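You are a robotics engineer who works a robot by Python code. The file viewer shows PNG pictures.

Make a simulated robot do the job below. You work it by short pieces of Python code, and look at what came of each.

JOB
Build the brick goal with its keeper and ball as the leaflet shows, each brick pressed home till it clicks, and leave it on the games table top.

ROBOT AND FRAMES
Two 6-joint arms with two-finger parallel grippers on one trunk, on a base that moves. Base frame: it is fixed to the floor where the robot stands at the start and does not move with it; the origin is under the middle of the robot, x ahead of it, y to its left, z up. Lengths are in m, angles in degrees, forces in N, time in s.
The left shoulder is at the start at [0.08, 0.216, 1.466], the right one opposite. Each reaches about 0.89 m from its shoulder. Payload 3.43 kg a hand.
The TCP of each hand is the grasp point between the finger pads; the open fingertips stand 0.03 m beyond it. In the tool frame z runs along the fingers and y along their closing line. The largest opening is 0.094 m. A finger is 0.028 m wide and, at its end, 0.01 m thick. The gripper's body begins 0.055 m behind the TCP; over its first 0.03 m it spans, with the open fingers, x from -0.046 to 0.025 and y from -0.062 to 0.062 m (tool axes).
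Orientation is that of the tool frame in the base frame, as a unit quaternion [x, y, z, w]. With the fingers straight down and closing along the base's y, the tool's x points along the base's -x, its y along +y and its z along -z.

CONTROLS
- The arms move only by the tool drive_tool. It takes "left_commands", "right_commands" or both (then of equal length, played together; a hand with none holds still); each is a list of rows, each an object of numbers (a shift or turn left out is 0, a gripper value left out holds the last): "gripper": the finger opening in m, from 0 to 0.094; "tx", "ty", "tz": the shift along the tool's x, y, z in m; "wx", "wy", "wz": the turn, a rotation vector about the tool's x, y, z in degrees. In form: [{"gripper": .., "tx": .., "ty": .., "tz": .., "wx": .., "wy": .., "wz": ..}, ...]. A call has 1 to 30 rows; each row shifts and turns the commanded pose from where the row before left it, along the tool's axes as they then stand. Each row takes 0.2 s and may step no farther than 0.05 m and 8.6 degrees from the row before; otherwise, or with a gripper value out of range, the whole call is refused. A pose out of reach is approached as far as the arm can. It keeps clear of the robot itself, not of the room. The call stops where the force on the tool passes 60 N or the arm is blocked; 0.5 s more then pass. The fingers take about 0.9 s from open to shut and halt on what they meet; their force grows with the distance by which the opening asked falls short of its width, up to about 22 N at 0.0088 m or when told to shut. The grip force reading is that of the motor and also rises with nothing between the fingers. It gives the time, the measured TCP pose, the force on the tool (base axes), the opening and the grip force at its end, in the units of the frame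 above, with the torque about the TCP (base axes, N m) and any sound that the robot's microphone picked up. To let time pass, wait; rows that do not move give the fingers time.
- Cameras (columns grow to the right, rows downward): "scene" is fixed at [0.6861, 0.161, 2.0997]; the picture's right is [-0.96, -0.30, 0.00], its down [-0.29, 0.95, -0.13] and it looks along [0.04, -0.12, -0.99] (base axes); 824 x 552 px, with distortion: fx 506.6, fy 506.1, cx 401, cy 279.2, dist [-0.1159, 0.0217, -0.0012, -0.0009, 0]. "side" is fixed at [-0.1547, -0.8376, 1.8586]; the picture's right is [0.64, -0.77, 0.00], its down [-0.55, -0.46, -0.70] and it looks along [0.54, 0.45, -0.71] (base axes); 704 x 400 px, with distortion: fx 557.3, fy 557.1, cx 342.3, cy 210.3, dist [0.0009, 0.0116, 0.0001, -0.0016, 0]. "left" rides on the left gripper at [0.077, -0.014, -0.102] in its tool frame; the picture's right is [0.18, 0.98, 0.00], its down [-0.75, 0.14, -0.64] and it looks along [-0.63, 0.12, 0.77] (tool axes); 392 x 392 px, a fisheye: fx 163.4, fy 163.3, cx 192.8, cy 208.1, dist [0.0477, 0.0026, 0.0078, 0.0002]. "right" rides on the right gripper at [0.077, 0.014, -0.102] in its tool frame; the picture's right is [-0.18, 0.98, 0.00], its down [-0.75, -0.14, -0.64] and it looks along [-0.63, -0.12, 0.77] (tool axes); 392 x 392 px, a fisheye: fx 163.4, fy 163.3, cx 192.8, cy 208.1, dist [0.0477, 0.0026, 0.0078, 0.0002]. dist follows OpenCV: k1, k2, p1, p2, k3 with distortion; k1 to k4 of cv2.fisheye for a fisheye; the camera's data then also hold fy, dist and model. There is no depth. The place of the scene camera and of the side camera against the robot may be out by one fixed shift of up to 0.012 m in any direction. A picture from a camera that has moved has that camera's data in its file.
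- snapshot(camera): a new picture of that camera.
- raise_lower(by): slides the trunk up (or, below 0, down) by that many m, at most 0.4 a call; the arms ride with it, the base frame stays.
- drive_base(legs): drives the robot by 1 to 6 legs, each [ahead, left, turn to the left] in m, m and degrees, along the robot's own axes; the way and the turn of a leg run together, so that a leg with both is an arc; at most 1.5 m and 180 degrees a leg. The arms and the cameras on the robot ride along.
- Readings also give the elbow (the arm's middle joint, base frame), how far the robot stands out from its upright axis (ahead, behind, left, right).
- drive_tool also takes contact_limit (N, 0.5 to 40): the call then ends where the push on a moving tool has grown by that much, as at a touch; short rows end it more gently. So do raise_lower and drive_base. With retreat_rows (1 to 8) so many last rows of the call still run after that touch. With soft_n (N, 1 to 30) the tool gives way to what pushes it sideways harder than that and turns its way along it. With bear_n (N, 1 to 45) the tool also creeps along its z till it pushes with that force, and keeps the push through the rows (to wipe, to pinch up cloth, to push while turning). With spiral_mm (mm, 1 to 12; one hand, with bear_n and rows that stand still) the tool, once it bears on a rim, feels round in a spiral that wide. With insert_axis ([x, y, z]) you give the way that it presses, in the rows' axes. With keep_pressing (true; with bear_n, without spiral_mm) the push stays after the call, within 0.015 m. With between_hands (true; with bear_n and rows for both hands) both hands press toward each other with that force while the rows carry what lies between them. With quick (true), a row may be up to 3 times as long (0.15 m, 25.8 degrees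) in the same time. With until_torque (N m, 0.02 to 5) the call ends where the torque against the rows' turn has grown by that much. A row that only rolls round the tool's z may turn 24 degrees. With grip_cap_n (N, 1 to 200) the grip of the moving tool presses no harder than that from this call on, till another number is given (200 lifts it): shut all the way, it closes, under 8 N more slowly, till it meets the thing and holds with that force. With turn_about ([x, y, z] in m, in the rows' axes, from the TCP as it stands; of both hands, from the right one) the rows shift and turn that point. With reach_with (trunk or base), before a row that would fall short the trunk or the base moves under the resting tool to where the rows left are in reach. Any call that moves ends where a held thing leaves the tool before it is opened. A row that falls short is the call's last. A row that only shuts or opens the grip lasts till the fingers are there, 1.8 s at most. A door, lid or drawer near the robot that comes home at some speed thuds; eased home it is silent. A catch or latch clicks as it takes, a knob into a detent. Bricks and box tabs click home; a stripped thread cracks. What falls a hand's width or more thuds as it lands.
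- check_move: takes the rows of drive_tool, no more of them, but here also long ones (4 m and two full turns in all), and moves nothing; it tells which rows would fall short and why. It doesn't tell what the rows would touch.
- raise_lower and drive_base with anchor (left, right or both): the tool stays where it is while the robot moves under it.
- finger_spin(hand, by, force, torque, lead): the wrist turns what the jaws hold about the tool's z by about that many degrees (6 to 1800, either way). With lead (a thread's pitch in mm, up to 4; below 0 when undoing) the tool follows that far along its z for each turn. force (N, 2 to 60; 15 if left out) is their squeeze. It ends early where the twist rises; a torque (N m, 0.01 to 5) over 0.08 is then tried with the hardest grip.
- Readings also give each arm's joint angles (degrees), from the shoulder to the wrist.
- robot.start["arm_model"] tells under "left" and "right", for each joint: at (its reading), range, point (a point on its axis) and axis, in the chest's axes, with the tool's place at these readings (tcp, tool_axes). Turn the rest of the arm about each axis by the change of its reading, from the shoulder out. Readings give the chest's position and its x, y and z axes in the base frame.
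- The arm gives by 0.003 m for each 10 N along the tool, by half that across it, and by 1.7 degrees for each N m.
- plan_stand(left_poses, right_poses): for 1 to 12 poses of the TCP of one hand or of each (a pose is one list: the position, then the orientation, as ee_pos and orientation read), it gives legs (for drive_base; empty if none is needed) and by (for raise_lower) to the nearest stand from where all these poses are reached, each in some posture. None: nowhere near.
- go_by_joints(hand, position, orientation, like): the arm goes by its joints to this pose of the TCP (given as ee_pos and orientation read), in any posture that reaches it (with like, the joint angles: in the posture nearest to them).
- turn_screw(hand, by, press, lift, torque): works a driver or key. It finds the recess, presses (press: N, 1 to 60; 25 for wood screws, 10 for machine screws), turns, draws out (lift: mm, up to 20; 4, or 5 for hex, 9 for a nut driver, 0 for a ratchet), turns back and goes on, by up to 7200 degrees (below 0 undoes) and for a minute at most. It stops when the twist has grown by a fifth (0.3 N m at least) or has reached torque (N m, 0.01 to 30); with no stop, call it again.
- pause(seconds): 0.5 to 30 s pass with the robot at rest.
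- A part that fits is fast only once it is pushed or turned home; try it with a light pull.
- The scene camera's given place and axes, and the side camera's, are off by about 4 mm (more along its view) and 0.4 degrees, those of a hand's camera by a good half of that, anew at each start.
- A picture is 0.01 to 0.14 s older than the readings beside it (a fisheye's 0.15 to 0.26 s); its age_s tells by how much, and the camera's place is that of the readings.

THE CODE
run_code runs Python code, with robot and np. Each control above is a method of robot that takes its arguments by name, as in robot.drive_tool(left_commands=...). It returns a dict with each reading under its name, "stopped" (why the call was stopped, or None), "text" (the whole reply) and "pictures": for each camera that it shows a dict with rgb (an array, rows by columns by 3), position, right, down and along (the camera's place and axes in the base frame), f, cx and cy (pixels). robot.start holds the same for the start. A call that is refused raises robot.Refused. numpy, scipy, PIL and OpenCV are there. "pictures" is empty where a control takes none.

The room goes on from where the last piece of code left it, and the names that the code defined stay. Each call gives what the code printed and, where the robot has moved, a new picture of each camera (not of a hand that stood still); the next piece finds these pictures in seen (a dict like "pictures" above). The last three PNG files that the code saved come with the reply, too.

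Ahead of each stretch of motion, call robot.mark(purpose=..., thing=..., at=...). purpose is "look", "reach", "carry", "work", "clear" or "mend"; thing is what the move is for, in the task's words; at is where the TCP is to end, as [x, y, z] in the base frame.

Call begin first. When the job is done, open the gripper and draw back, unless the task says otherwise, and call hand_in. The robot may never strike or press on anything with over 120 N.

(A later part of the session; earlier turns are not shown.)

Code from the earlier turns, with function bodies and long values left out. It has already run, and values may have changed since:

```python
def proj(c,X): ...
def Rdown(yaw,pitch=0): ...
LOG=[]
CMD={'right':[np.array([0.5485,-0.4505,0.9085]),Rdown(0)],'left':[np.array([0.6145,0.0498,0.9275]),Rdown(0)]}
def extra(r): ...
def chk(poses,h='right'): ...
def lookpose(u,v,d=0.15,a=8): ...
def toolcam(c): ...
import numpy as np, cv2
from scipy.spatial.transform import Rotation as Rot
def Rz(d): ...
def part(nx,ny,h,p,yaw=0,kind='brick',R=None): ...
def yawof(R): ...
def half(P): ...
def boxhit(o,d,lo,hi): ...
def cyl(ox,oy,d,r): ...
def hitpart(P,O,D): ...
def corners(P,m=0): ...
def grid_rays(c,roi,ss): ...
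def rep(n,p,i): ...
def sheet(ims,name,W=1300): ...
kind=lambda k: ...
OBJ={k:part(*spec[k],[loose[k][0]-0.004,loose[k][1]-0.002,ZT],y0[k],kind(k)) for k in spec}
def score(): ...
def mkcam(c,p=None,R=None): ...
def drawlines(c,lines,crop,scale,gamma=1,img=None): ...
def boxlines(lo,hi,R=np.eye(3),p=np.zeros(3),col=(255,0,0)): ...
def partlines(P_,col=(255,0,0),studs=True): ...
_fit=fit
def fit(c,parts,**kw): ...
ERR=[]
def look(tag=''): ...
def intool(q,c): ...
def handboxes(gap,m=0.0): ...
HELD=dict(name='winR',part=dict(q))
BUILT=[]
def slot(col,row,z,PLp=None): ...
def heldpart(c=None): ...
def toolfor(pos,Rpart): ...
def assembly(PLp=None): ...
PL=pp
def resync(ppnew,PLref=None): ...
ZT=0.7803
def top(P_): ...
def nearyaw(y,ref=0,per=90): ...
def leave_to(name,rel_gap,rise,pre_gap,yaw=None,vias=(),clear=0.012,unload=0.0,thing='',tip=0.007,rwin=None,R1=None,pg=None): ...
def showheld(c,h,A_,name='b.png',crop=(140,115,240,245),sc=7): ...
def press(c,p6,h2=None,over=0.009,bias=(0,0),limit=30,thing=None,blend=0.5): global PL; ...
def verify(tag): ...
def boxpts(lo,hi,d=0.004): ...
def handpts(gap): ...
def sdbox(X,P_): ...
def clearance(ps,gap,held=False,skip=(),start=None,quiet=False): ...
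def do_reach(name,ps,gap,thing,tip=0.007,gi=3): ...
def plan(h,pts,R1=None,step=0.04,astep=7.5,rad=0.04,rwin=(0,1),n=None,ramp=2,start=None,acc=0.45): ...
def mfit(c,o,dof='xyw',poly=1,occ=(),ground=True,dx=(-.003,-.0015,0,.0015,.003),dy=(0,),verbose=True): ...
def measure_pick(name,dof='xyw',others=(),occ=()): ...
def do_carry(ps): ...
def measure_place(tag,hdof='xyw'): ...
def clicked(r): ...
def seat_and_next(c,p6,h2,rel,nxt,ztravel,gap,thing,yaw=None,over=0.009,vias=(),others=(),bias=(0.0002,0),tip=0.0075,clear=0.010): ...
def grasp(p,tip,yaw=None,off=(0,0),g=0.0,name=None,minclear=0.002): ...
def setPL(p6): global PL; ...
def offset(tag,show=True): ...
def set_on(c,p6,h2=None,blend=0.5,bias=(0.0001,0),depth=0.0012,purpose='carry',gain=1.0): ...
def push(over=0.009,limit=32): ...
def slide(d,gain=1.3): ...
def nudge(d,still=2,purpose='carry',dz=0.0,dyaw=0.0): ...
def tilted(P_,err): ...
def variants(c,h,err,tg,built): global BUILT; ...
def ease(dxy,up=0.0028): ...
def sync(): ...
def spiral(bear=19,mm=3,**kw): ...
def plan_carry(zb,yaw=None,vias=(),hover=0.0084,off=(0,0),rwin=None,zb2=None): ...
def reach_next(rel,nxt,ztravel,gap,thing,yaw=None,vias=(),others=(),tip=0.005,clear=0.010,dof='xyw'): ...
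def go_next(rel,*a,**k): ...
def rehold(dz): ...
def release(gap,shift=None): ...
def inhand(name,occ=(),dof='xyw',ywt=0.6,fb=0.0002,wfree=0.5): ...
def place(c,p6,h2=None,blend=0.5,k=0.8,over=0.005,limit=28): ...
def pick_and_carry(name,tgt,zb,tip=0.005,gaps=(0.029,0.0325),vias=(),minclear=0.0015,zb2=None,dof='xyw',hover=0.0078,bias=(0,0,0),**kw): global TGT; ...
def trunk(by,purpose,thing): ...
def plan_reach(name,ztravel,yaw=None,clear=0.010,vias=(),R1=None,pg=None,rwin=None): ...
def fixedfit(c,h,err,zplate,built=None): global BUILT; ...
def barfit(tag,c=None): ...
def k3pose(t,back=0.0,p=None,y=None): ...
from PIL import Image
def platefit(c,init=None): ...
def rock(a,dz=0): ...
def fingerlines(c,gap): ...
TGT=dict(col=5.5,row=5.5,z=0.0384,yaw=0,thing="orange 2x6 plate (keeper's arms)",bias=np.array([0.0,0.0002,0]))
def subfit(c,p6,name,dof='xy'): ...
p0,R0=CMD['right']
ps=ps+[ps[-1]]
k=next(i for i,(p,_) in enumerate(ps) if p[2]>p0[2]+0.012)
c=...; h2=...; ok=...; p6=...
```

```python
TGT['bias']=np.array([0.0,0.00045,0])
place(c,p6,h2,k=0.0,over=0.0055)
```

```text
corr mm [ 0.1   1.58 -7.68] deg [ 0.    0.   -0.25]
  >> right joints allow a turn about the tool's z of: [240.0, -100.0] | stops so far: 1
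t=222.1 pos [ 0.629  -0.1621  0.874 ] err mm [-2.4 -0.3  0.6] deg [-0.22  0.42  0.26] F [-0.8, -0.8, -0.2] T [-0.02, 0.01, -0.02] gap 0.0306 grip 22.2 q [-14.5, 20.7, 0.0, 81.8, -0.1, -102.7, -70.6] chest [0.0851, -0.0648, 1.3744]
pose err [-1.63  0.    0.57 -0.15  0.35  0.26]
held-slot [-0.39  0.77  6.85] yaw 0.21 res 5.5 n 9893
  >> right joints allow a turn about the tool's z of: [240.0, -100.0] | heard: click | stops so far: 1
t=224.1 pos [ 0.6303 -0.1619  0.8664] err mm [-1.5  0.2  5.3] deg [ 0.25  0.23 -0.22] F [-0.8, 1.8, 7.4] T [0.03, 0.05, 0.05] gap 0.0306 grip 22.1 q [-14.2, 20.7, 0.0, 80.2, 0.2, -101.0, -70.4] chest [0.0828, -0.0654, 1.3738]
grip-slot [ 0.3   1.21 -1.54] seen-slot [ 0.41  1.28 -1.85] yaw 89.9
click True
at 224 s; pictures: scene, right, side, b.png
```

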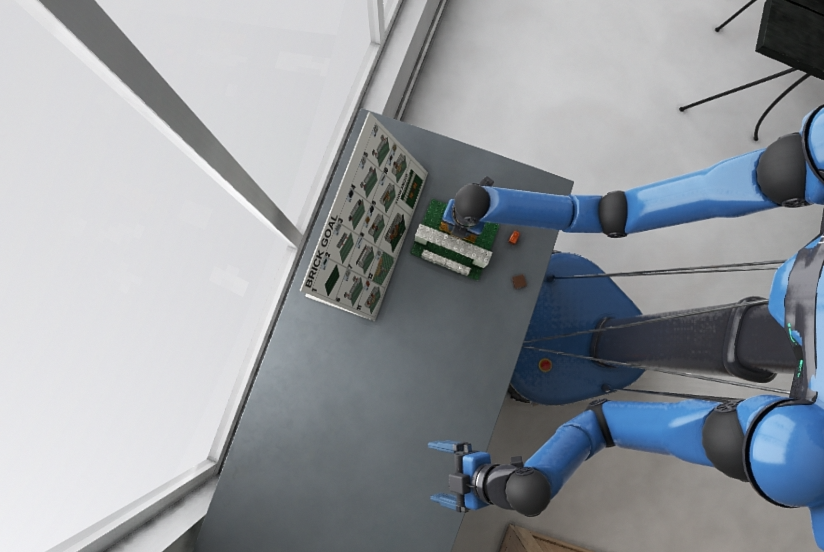

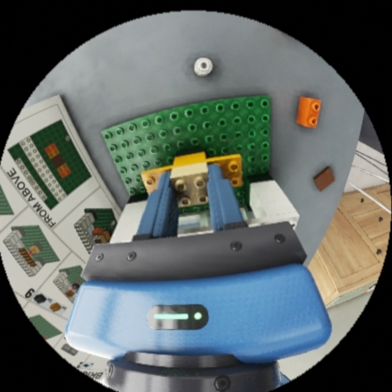

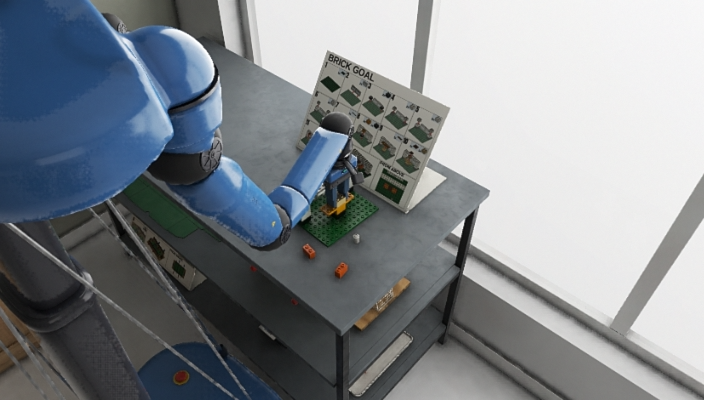

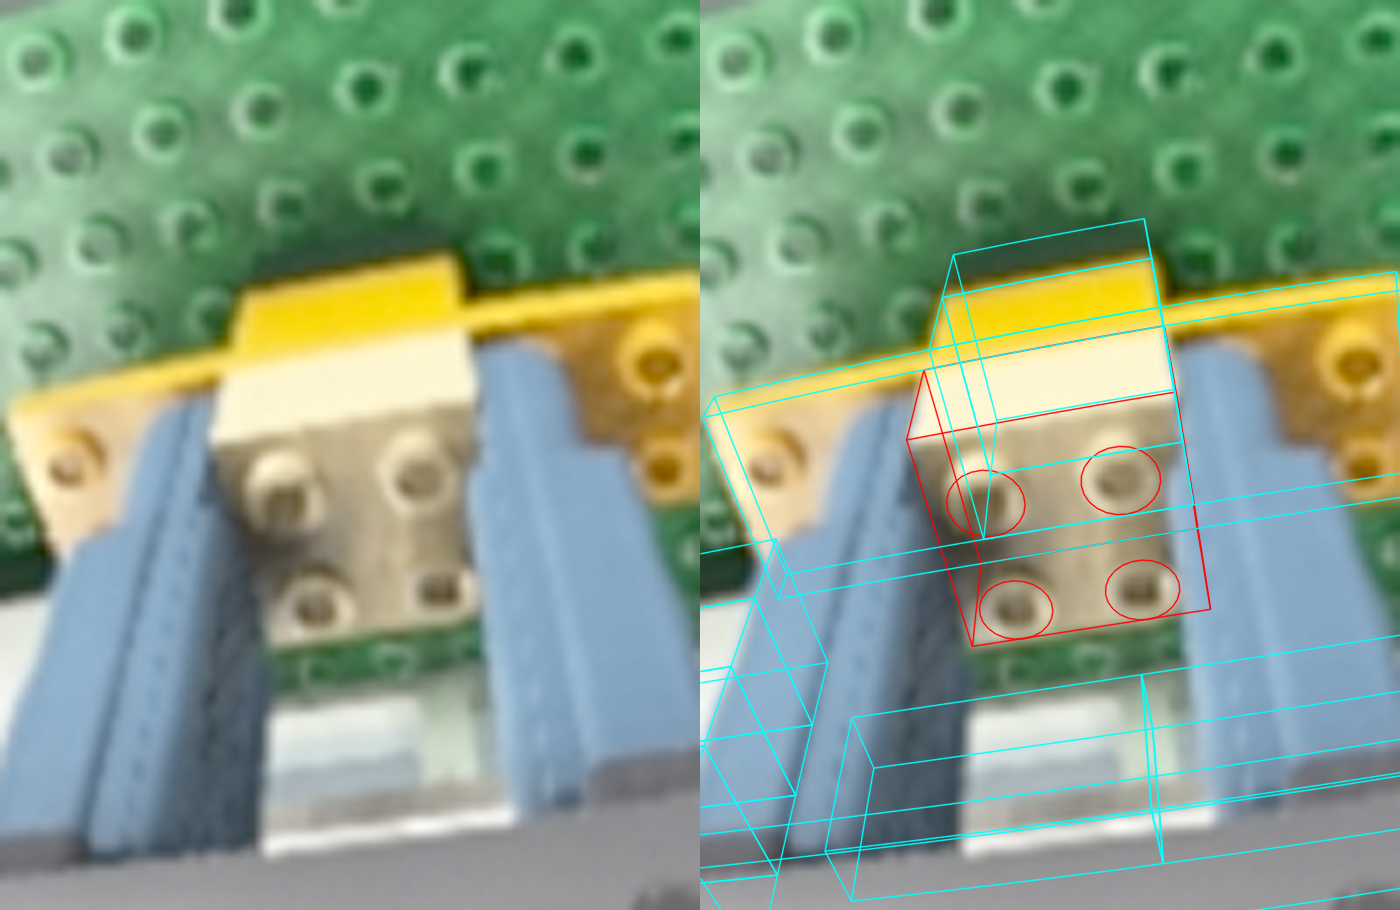

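```python
TGT['seat'][2]-=0.0003
release(0.044)
p0,R0=CMD['right']; o=OBJ['tile']; o['R']=Rz(yawof(o['R'])+90); print(yawof(o['R']),o['kind'],o['h'])
pg=np.r_[o['p'][:2],ZT+top(o)+0.009+0.03]
pts=[np.r_[p0[0],p0[1]-0.002,0.896],np.array([0.53,-0.172,0.893]),np.array([0.462,-0.115,0.862]),pg+[0.002,-0.003,0.012],pg]
ps=plan('right',pts,Rdown(yawof(o['R'])),rad=0.018,step=0.034,acc=0.38,rwin=(0.3,0.92)); ps=ps+[ps[-1]]; print(len(ps))
clearance(ps[:1],0.044); cl=clearance(ps[1:],0.046,start=ps[0]); chk(ps)
assert cl>0.003
do_reach('tile',ps,0.046,"brown tile (keeper's hair)",tip=0.001,gi=5)
c,p,ok=measure_pick('tile',others=('g1',)); print(ok)
```

```text
>> right joints allow a turn about the tool's z of: [240.0, -100.0] | stops so far: 1
t=224.9 pos [ 0.6295 -0.1627  0.8663] err mm [-2.3 -0.6  0.3] deg [ 0.17  0.15 -0.22] F [-0.2, -0.5, 0.1] T [-0.01, 0.0, -0.03] gap 0.0446 grip 0.1 q [-14.3, 20.6, 0.0, 80.6, 0.2, -101.3, -70.3] chest [0.0841, -0.0661, 1.3735]
122.3318317880293 tile 0.0064
13
clear mm: [('b_arms', 1.7), ('b_tan', 5.8), ('b_org', 9.9), ('b_bar', 18.6), ('b_k3', 27.9), ('b_w5', 32.6)]
clear mm: [('b_tan', 4.1), ('b_bar', 6.5), ('b_w5', 9.2), ('b_w3', 9.9), ('tile', 11.4), ('b_arms', 14.0)]
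13 rows: every row is in reach
  >> right joints allow a turn about the tool's z of: [260.0, -80.0] | stops so far: 1
t=227.8 pos [ 0.4393 -0.0878  0.8267] err mm [-2.4  0.7  1. ] deg [0.21 0.15 0.03] F [-0.6, 0.8, 0.2] T [-0.01, -0.01, 0.02] gap 0.0455 grip 0.1 q [-35.0, -3.2, 0.0, 104.0, 0.2, -100.8, -87.3] chest [0.0845, -0.0661, 1.3736]
pose err [-1.93  0.72  1.15  0.2   0.17  0.03]
tile p [442.15 -89.36 780.3 ] yaw 122.27 tilt [0. 0.] res 2.27 sd [0.12 0.13 0.3 ] last 0.04
   free z p [442.51 -90.98 783.27] yaw 122.37 tilt [0. 0.] res 2.36 sd [0.17 0.47 0.3  0.9 ] last 0.18
shift mm 1.0
  g1 p [ 486.01 -193.82  780.3 ] yaw 78.25 tilt [0. 0.] res 4.78 sd [0.03 0.04 0.17] last 0.01
True
at 228 s; pictures: scene, right, side, a.png
```

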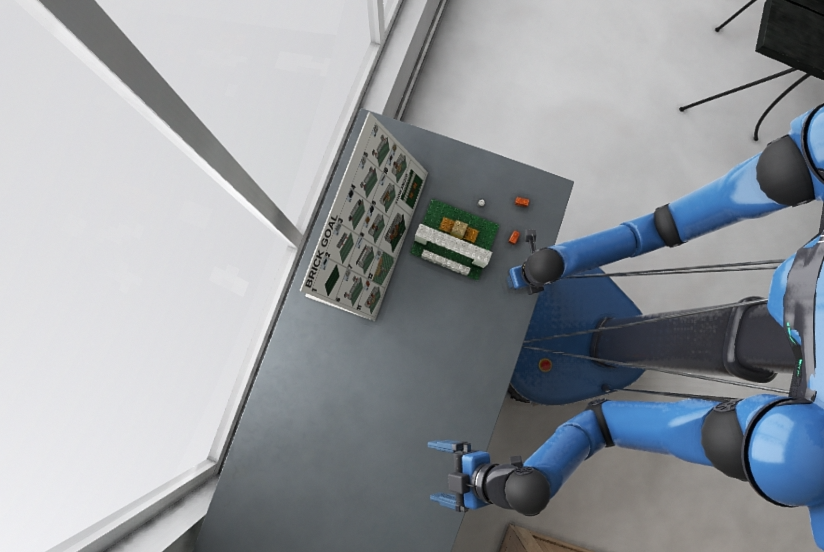

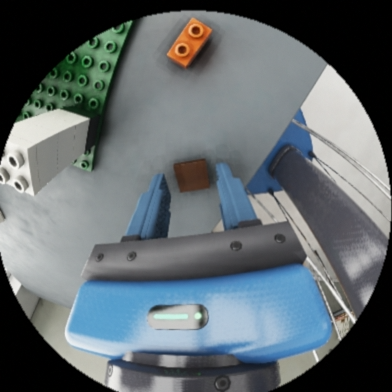

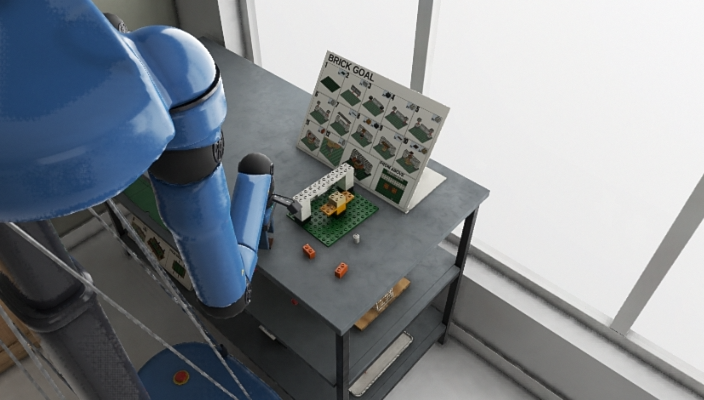

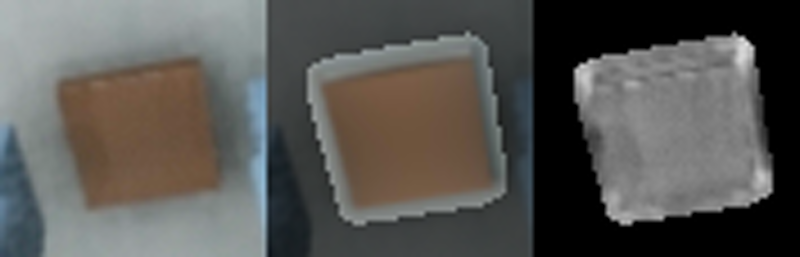

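```python
ct=c
(g,),i=fit(ct,[OBJ['g1']],dof='xyzw',it=10,blur0=0.8,poly=2); rep('g1 free',g,i)
A_=assembly(); (pq,),i=fit(ct,A_[:1],occ=A_[1:],dof='xyzw',poly=2,it=10,ss=2,blur0=2); rep('plate',pq,i)
t=dict(OBJ['tile']); t['p']=np.r_[t['p'][:2],0.7787]
(t,),i=fit(ct,[t],dof='xyw',it=8,blur0=0.5,poly=2); rep('tile',t,i)
(t2,),i=fit(ct,[t],dof='xyw',it=8,blur0=0.5,poly=1); rep('tile',t2,i)
Image.fromarray(np.hstack([drawlines(ct,[],(165,148,220,203),13,.7),drawlines(ct,partlines(t),(165,148,220,203),13,.7)])).save('b.png')
print(np.array(ERR[-9:]).round(2))
```

```text
g1 free p [ 486.11 -193.96  779.66] yaw 78.08 tilt [0. 0.] res 4.42 sd [0.06 0.1  0.37 0.18] last 0.02
plate p [ 635.37 -145.63  778.73] yaw -4.99 tilt [0. 0.] res 7.34 sd [0.09 0.08 0.14 0.05] last 0.0
tile p [441.89 -88.6  778.7 ] yaw 122.38 tilt [0. 0.] res 2.23 sd [0.13 0.14 0.3 ] last 0.02
tile p [442.34 -88.6  778.7 ] yaw 122.15 tilt [0. 0.] res 2.8 sd [0.14 0.16 0.37] last 0.03
[[-1.43  0.01 -0.4   0.06  0.24  0.05]
 [-1.03  0.36  1.35  0.08  0.32  0.11]
 [-1.72  0.28  0.8   0.07  0.12 -0.08]
 [-0.87  0.87  0.89  0.1   0.13 -0.24]
 [-0.78  0.41  1.6   0.02  0.26  0.23]
 [-0.4  -0.09  1.15  0.05  0.31 -0.01]
 [-1.54 -0.07  1.34 -0.1   0.29  0.04]
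 [-1.63  0.    0.57 -0.15  0.35  0.26]
 [-1.93  0.72  1.15  0.2   0.17  0.03]]
at 228 s; pictures: b.png
```

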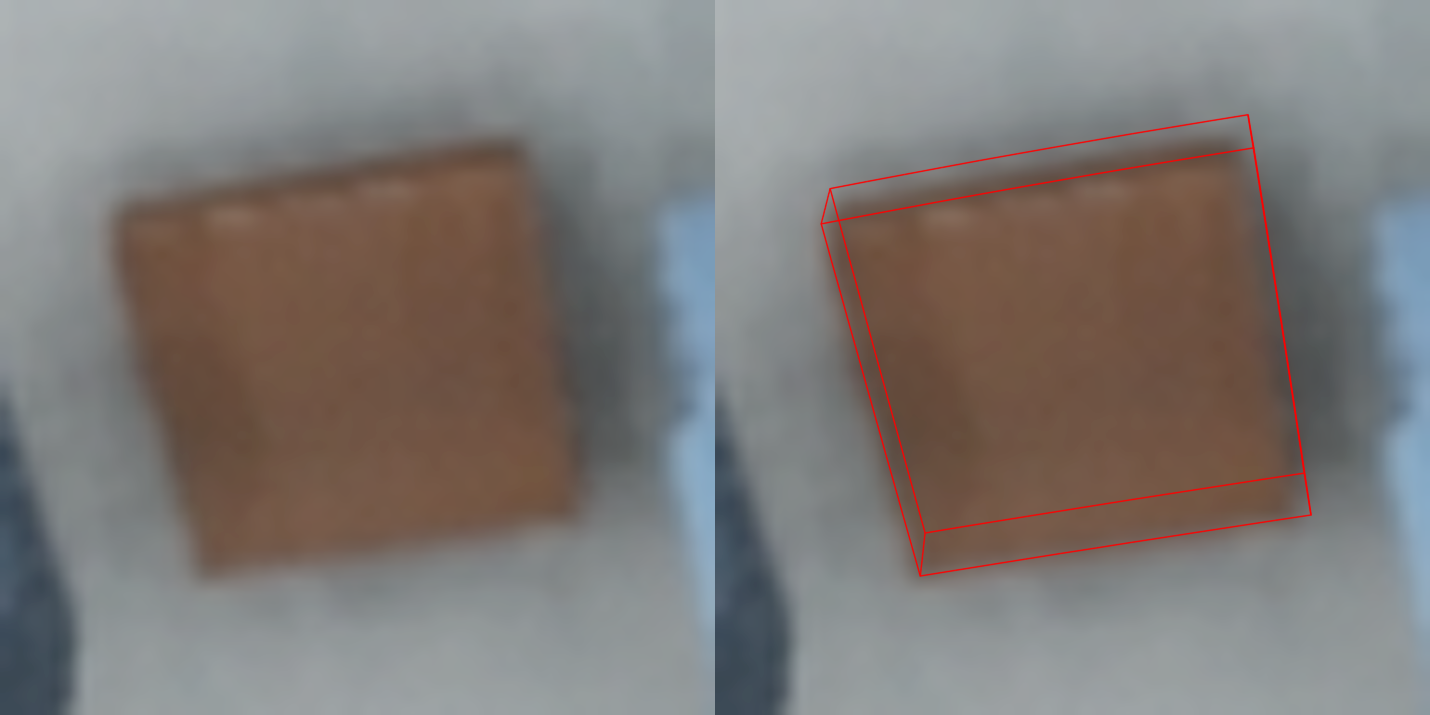

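```python
def chromafit(c,o,dof='xyw',occ=(),gain=None,it=10,poly=1):
    lin=(c['rgb'].astype(np.float32)/255)**2.2
    uv=proj(c,o['p'][None]+[0,0,o['h']])[0]; u,v=int(round(uv[0])),int(round(uv[1]))
    bg=np.median(lin[v-34:v-24,u-10:u+10].reshape(-1,3),0); lin=lin/bg*bg.mean()
    a=lin[...,0]-lin[...,1]; a0=np.median(a[v-4:v+4,u-4:u+4]); a=a/a0*100+60
    t=dict(c); t['rgb']=np.repeat(np.clip(a,0,255)[...,None],3,2).astype(np.float32)
    (q,),i=_fit(t,[o],dof=dof,it=it,blur0=1.0,poly=poly,occ=occ,ground=False)
    return q,i
t0=dict(t); t0['p']=t['p']+Rz(122.3)@[0.0008,-0.0004,0]
q,i=chromafit(ct,t0); rep('tile',q,i); v=i['vis']
q2,i=chromafit(ct,q,'xyzw'); rep('tile z',q2,i)
sheet([np.clip(v,0,255).astype(np.uint8)],'a.png',900)
Image.fromarray(np.hstack([drawlines(ct,[],(165,148,220,203),13,.7),drawlines(ct,partlines(q),(165,148,220,203),13,.7)])).save('b.png')
```

```text
tile p [442.21 -87.19 778.7 ] yaw 122.62 tilt [0. 0.] res 10.27 sd [0.1  0.11 0.37] last 0.02
tile z p [441.12 -84.77 774.79] yaw 122.45 tilt [0. 0.] res 10.22 sd [0.21 0.45 0.74 0.38] last 0.17
at 228 s; pictures: a.png, b.png
```

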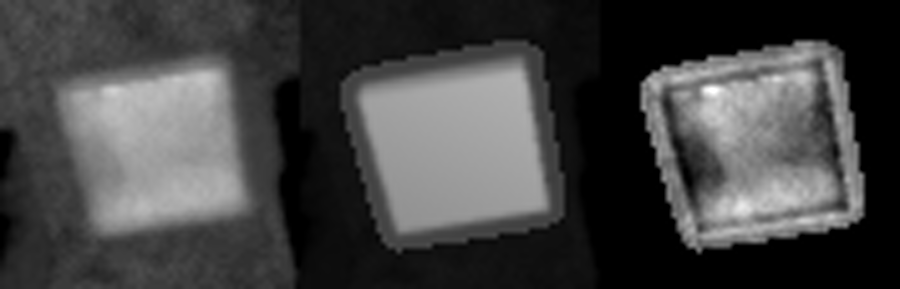

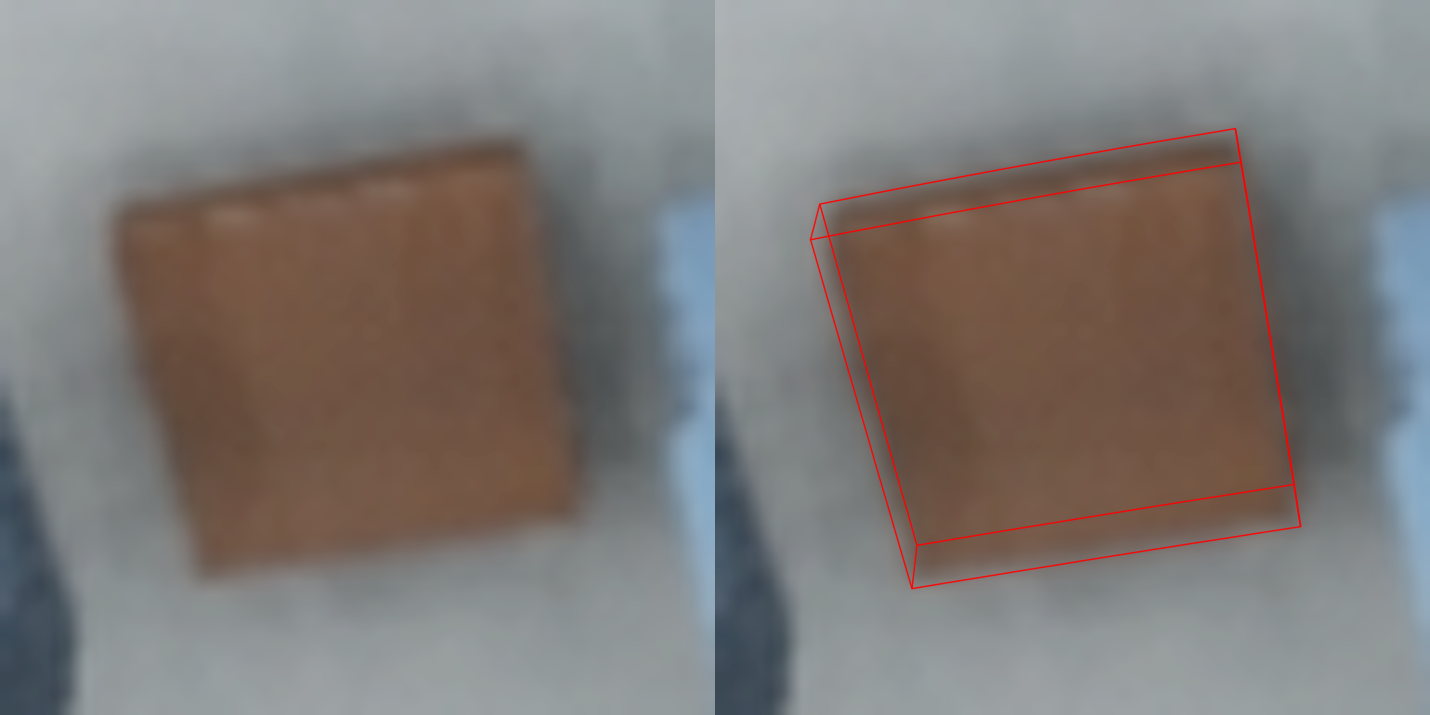

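```python
OBJ['tile']=q; q['R']=Rz(122.4)
r=grasp(q,0.0012,off=(0,0.0004))
cgt=look('grasp tile')
q1,i=chromafit(cgt,q); rep('tile',q1,i); v=i['vis']; print('in tool',(intool(q1,cgt)[0]*1000).round(2))
(q2,),i=fit(cgt,[q1],dof='xyw',it=8,blur0=0,poly=2); rep('tile rgb',q2,i); print('in tool',(intool(q2,cgt)[0]*1000).round(2))
(g,),i2=fit(cgt,[OBJ['g1']],dof='xyzw',it=10,blur0=1.5,poly=2); rep('g1 free',g,i2)
A_=assembly(); (pq,),i2=fit(cgt,[pq],occ=assembly(pq)[1:],dof='xyzw',poly=2,it=10,ss=2,blur0=2); rep('plate',pq,i2)
sheet([np.clip(v,0,255).astype(np.uint8),i['vis']],'a.png',900)
Image.fromarray(np.hstack([drawlines(cgt,[],(163,152,220,209),13,.7),drawlines(cgt,partlines(q1),(163,152,220,209),13,.7)])).save('b.png')
```

```text
clear mm: [('tile', 6.3), ('b_bar', 31.7), ('b_w5', 36.3), ('b_w3', 40.9), ('b_w6', 51.9), ('b_k2', 61.8)]
  >> right joints allow a turn about the tool's z of: [260.0, -80.0] | stops so far: 1
t=229.7 pos [ 0.4401 -0.0884  0.8127] err mm [-1.8 -1.   2.8] deg [ 0.11  0.2  -0.04] F [-0.3, -0.3, -0.7] T [0.03, -0.01, 0.02] gap 0.0311 grip 22.2 q [-35.0, -3.1, 0.0, 101.1, 0.2, -98.1, -87.3] chest [0.0845, -0.0661, 1.3736]
pose err [-1.37 -0.52  2.5   0.11  0.2  -0.05]
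tile p [443.81 -85.36 778.7 ] yaw 121.51 tilt [0. 0.] res 21.42 sd [0.3  0.27 0.79] last 0.04
in tool [-0.69 -2.73 31.2 ]
tile rgb p [442.01 -87.05 778.7 ] yaw 121.89 tilt [0. 0.] res 1.33 sd [0.39 0.29 0.36] last 0.14
in tool [-0.23 -0.31 31.2 ]
g1 free p [ 485.93 -194.36  779.06] yaw 78.14 tilt [0. 0.] res 3.88 sd [0.04 0.08 0.26 0.14] last 0.01
plate p [ 635.09 -145.57  778.72] yaw -4.89 tilt [0. 0.] res 6.46 sd [0.08 0.08 0.12 0.05] last 0.0
at 230 s; pictures: scene, right, side, a.png, b.png
```

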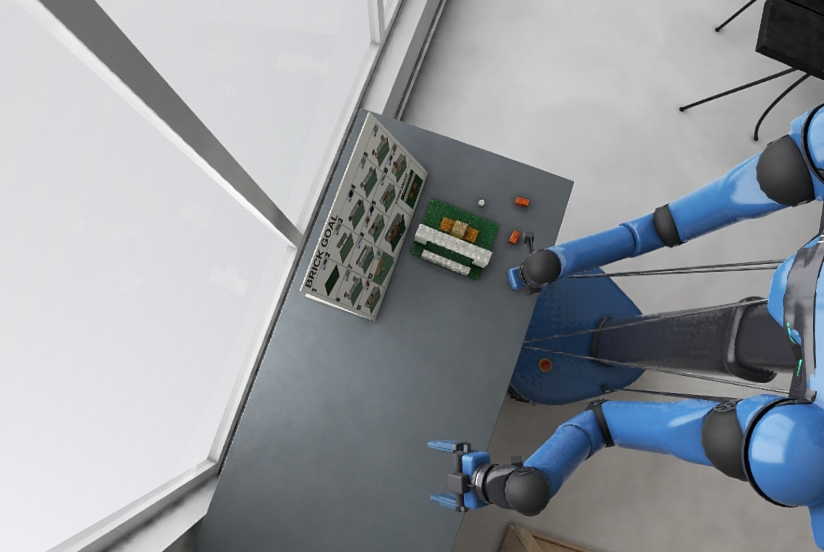

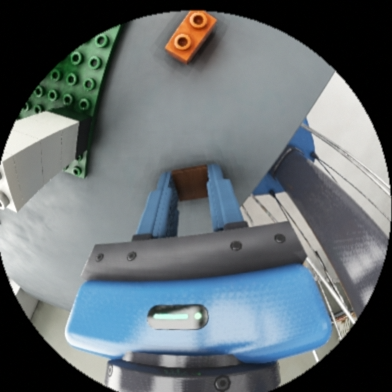

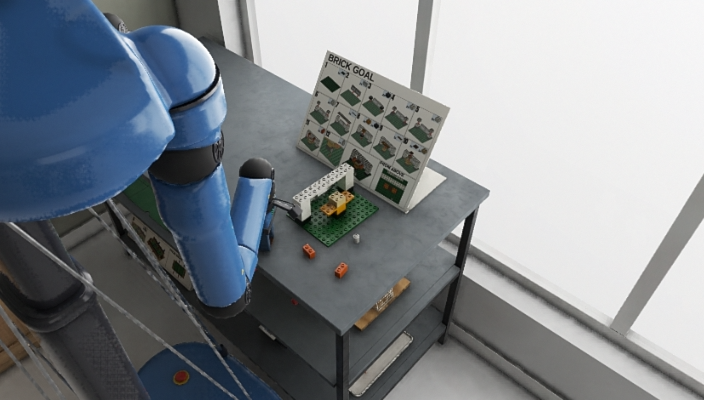

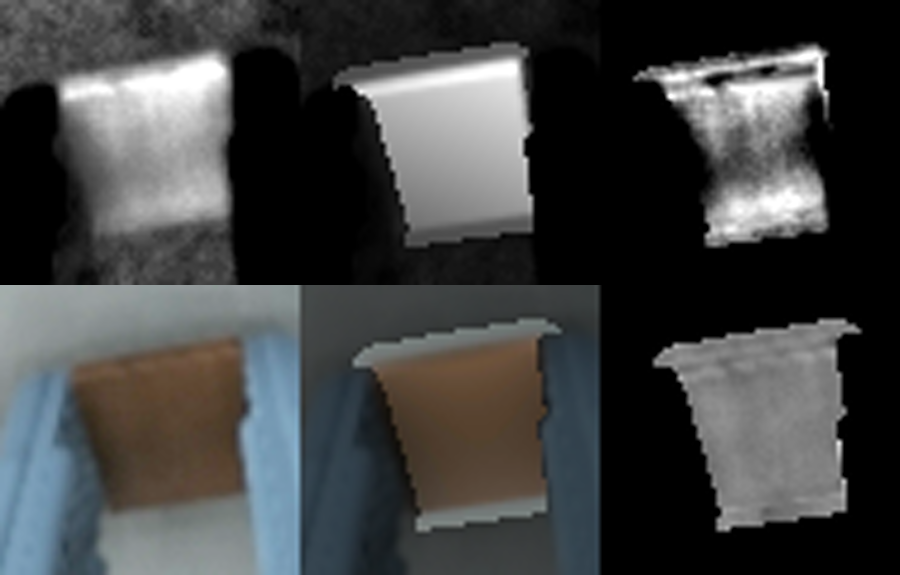

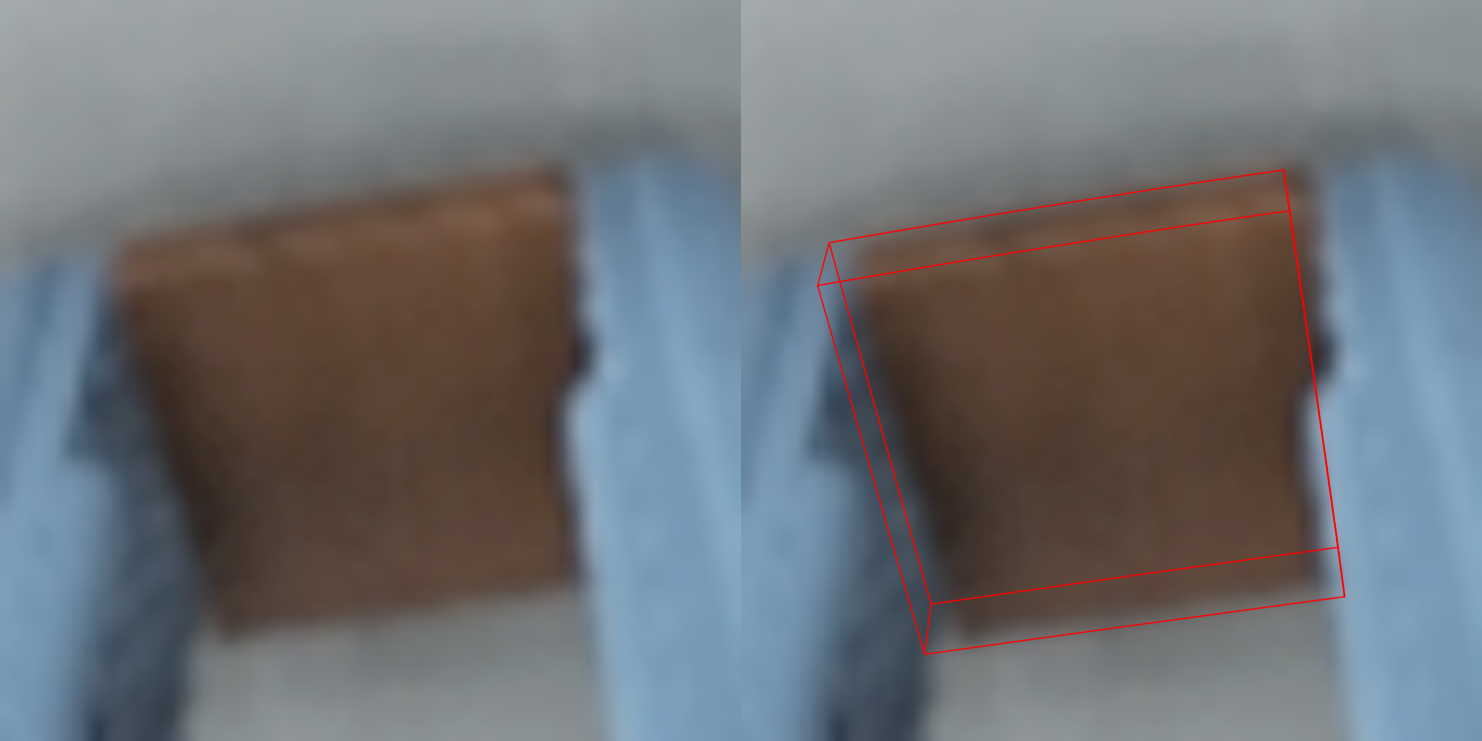

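```python
HELD.clear(); HELD.update(name='tile',part=dict(q2)); HELD['p']=np.array([-0.00042,-0.00055,0.0317]); HELD['R']=cgt['R'].T@Rz(122.4-0.2)
TGT=dict(col=5.5,row=5.5,z=0.0640,yaw=90,thing="brown tile (keeper's hair)",bias=np.array([0.00015,0.0008,-0.0008])); PL['p'][2]=0.7795
pt,Rt=toolfor(slot(5.5,5.5,0.064)+[0,0.0005,0.0072],PL['R']@Rz(90)); p0=CMD['right'][0]; print(pt)
pts=[np.r_[p0[:2],0.835],np.array([0.462,-0.125,0.866]),np.array([0.53,-0.178,0.895]),np.r_[pt[0],pt[1]-0.001,0.899],pt]
ps=plan('right',pts,Rt,rad=0.02,step=0.034,acc=0.28,rwin=(0.08,0.7)); ps=ps+[ps[-1]]*2; print(len(ps))
cl=clearance(ps,0.0311,held=True); assert cl>0.0025
do_carry(ps)
c,p6,h2,ok=measure_place('preplace tile',hdof='xy'); print(ok)
e,v=subfit(c,p6,'arms'); e,v2=subfit(c,p6,'tan'); sheet([v,v2],'a.png',1000)
```

```text
[ 0.6315 -0.1614  0.8888]
15
clear mm: [('b_tan', 2.8), ('b_bar', 15.6), ('b_arms', 22.0), ('b_w5', 22.3), ('b_w3', 22.9), ('b_org', 28.4)]
  >> right joints allow a turn about the tool's z of: [240.0, -100.0] | stops so far: 1
t=232.9 pos [ 0.6306 -0.163   0.8906] err mm [-0.9 -1.6  1.8] deg [ 0.   0.  -0.1] F [-0.4, 0.7, 0.0] T [0.0, -0.01, 0.02] gap 0.0311 grip 22.2 q [-14.4, 21.0, 0.0, 84.1, 0.0, -105.1, -70.7] chest [0.0843, -0.0662, 1.3736]
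pose err [-0.59 -1.04  1.65  0.06  0.01 -0.1 ]
plate6 p [ 633.67 -145.77  777.93] yaw -4.74 tilt [ 0.06 -0.22] res 5.89 sd [0.07 0.08 0.32 0.27 0.18 0.05] last 0.6
slot moved [ 0.34 -0.48 -1.63] held-slot [-0.34  0.98  8.83] n 8649
held seen-pred [0.76 3.1  0.  ] yaw 0.0 res 4.4
False
arms seen-model [0.11 0.37 0.  ] res 10.8 n 1446
arms seen-model [0.02 0.34 0.  ] res 7.5 n 1446
tan seen-model [-0.08  1.    0.  ] res 2.3 n 249
tan seen-model [0.09 0.99 0.  ] res 2.1 n 250
at 233 s; pictures: scene, right, side, c.png, b.png, a.png
```

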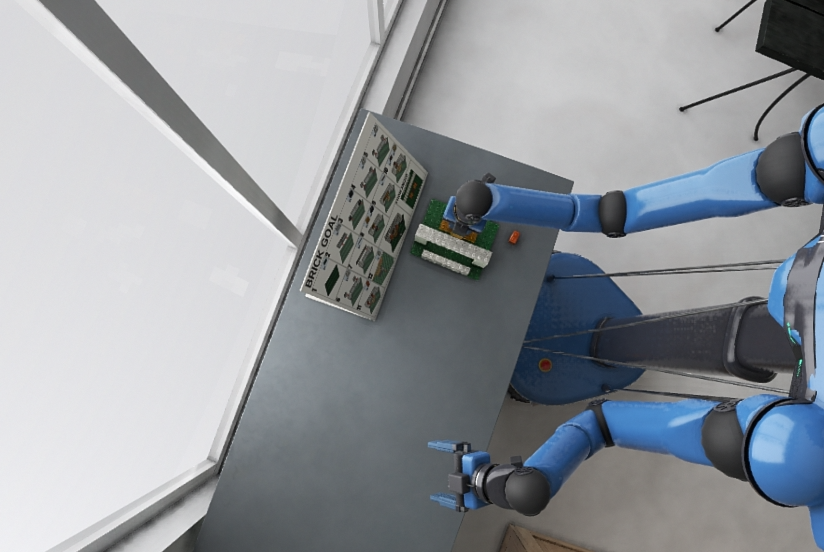

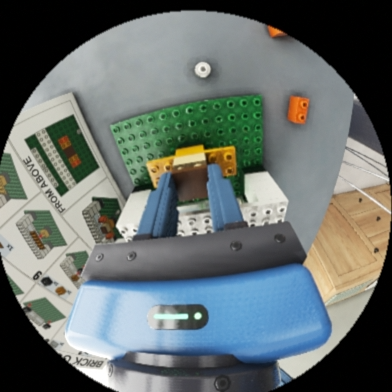

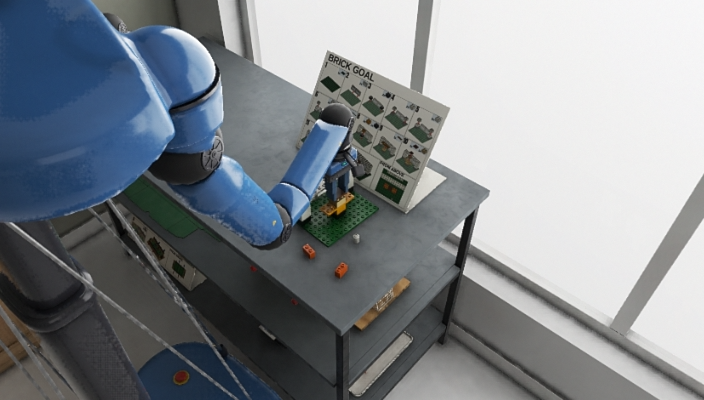

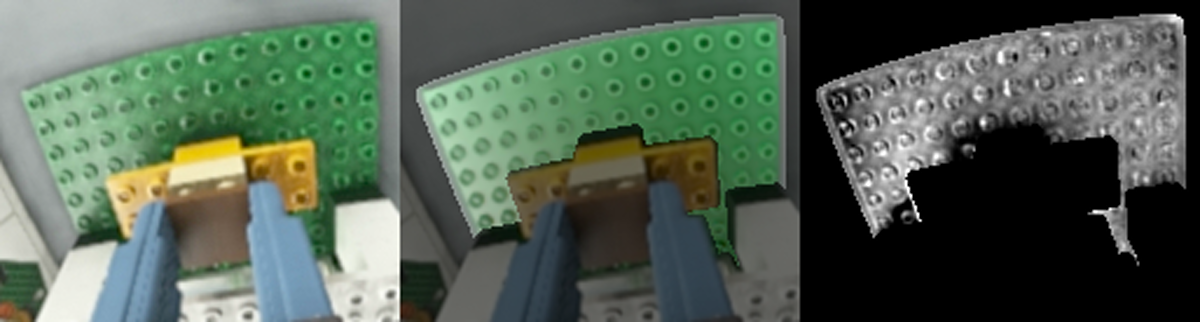

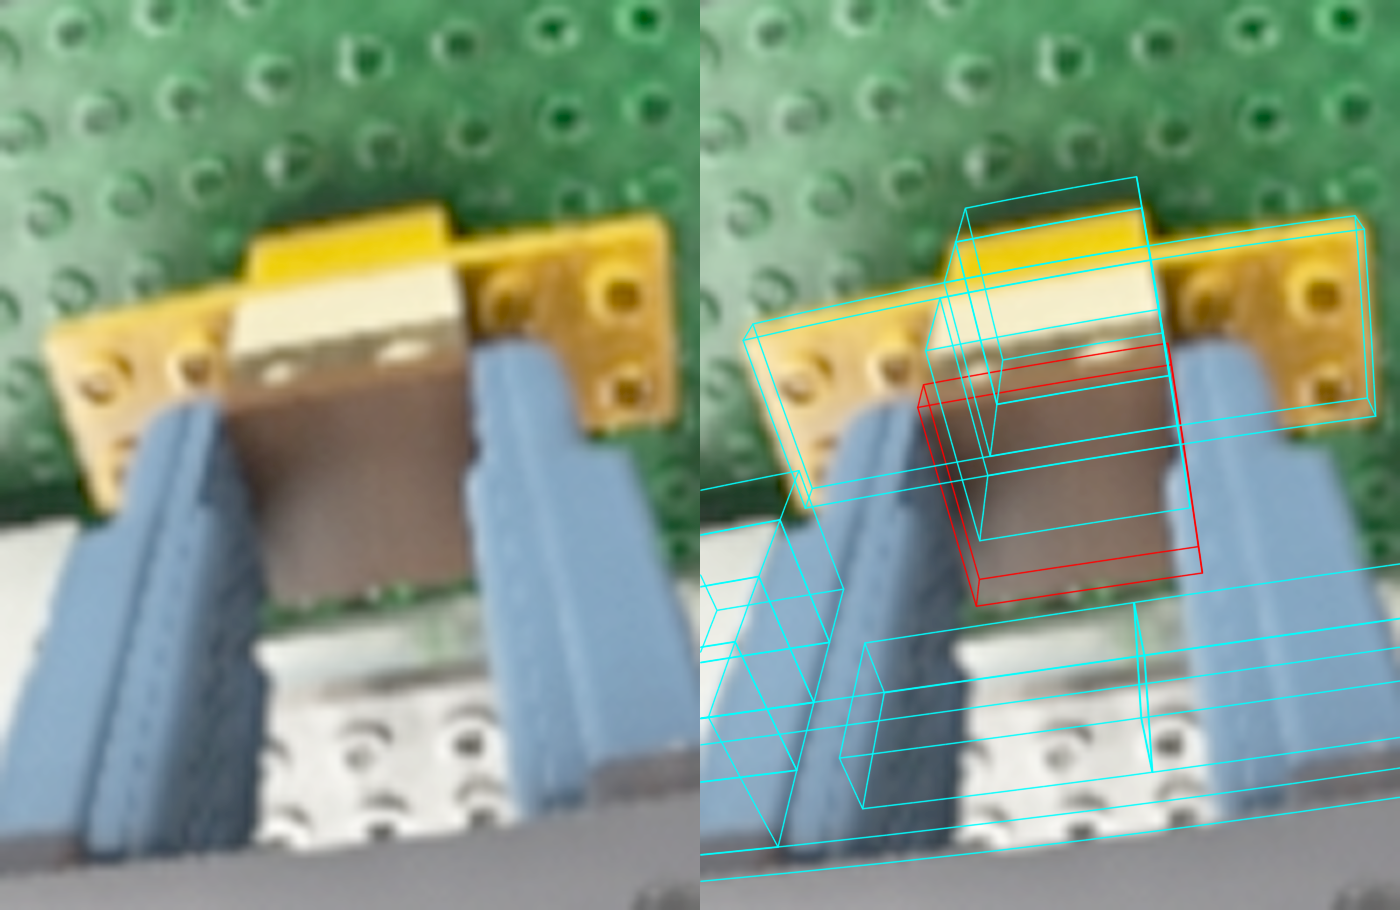

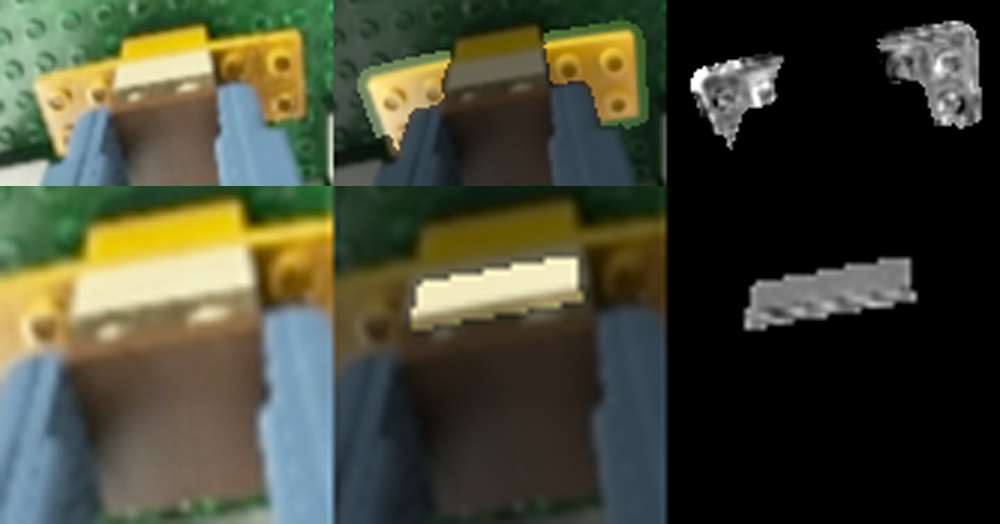

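```python
def armsref(c,p6,h=None,z=None,quiet=False,built=None):
    A_=assembly(p6); names=[b['name'] for b in BUILT]; j=names.index('arms')+1; h=heldpart(c) if h is None else h
    if built is not None: A_=A_[:built+1]
    oc=[h]+A_[1:j]+A_[j+1:]
    (q,),i=fit(c,[A_[j]],occ=oc,dof='xyz',it=10,blur0=0.7,poly=2,ground=False)
    e=q['p']-A_[j]['p']
    if not quiet: print('arms-model',(e*1000).round(2),'res',round(i['mean'],1),'sd',np.round(i['sd'],2) if 'sd' in i else '')
    return e
def platefit2(c,p6,h=None,built=None,fix=False):
    h=heldpart(c) if h is None else h; A_=assembly(p6); A_=A_ if built is None else A_[:built+1]
    oc=[h]+[OBJ[k] for k in OBJ if k!=HELD['name']]+A_[1:]
    t=dict(p6); t['R']=Rz(yawof(p6['R']))
    (pq,),i=fit(c,[t],occ=oc,dof='xyzw',poly=2,it=10,ss=2,blur0=1.0)
    return pq
cpt=c; p6t=p6
h=heldpart(c)
e=armsref(c,p6); print('tile: held-slot via arms',((h['p']-slot(5.5,5.5,.064,p6)-e)*1000).round(2))
pq=platefit2(c,p6); print('   plate level',((h['p']-slot(5.5,5.5,.064,pq))*1000).round(2)); e=armsref(c,pq); print('   via arms',((h['p']-slot(5.5,5.5,.064,pq)-e)*1000).round(2))
# calibration on the seated tan brick
L_=[l for l in LOG if l['tag']=='pressed tan'][-1]; La=[l for l in LOG if l['tag']=='aim tan'][-1]
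cc=mkcam(L_,La['cmd'][0]-[0,0,0.008],Rot.from_rotvec([0.25,0.23,-0.22],degrees=True).as_matrix()@La['cmd'][1])
ht=dict(BUILT[-1]['part']); ht['p']=cc['tcp']+cc['R']@np.array([-0.00075,-0.00064,0.0365]); ht['R']=Rz(85)
nb=len(BUILT)-1
pq=platefit2(cc,PL,h=ht,built=nb); print('tan seated: plate level',((ht['p']-slot(5.5,5.5,.0448,pq))*1000).round(2)); e=armsref(cc,pq,h=ht,built=nb); print('   via arms',((ht['p']-slot(5.5,5.5,.0448,pq)-e)*1000).round(2))
```

```text
arms-model [-0.14 -0.12  1.07] res 7.3 sd [0.09 0.17 0.3 ]
tile: held-slot via arms [-0.2   1.1   7.77]
   plate level [-0.39  0.85  8.2 ]
arms-model [-0.22 -0.16  0.39] res 7.3 sd [0.09 0.17 0.29]
   via arms [-0.17  1.01  7.82]
tan seated: plate level [ 0.17  0.83 -1.48]
arms-model [-0.32 -0.07  0.42] res 6.8 sd [0.08 0.14 0.22]
   via arms [ 0.49  0.89 -1.9 ]
at 233 s; pictures: none, as the robot has not moved
```

```python
HELD['p']=np.array([-0.00018,-0.00055,0.03125]); TGT['bias']=np.array([0.0002,0.00025,0.0])
place(cpt,p6t,None,k=0.0,over=0.0055)
```

```text
corr mm [ 0.58 -0.51 -9.28] deg [0.  0.  0.3]
  >> right joints allow a turn about the tool's z of: [240.0, -100.0] | stops so far: 1
t=233.7 pos [ 0.6303 -0.1633  0.886 ] err mm [-1.8 -1.4  0.2] deg [-0.08 -0.08  0.08] F [0.2, -0.4, -0.4] T [0.02, -0.02, -0.05] gap 0.0311 grip 21.7 q [-14.2, 20.8, 0.0, 83.8, 0.1, -104.6, -71.3] chest [0.0846, -0.0661, 1.3735]
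pose err [-0.71 -1.32  1.18  0.01 -0.01  0.11]
held-slot [0.52 1.05 5.67] yaw 0.27 res 6.0 n 8958
  >> right joints allow a turn about the tool's z of: [240.0, -100.0] | heard: click | stops so far: 1
t=235.5 pos [ 0.6299 -0.1641  0.8805] err mm [-1.9 -1.5  5.9] deg [ 0.16 -0.17 -0.08] F [0.2, -0.1, 9.7] T [0.05, 0.06, -0.07] gap 0.0311 grip 22.0 q [-14.2, 20.8, 0.0, 82.8, 0.1, -103.4, -71.2] chest [0.0842, -0.0642, 1.3731]
grip-slot [ 0.11  0.18 -0.36] seen-slot [ 0.37  0.84 -0.19] yaw 90.3
click True
at 236 s; pictures: scene, right, side, b.png
```

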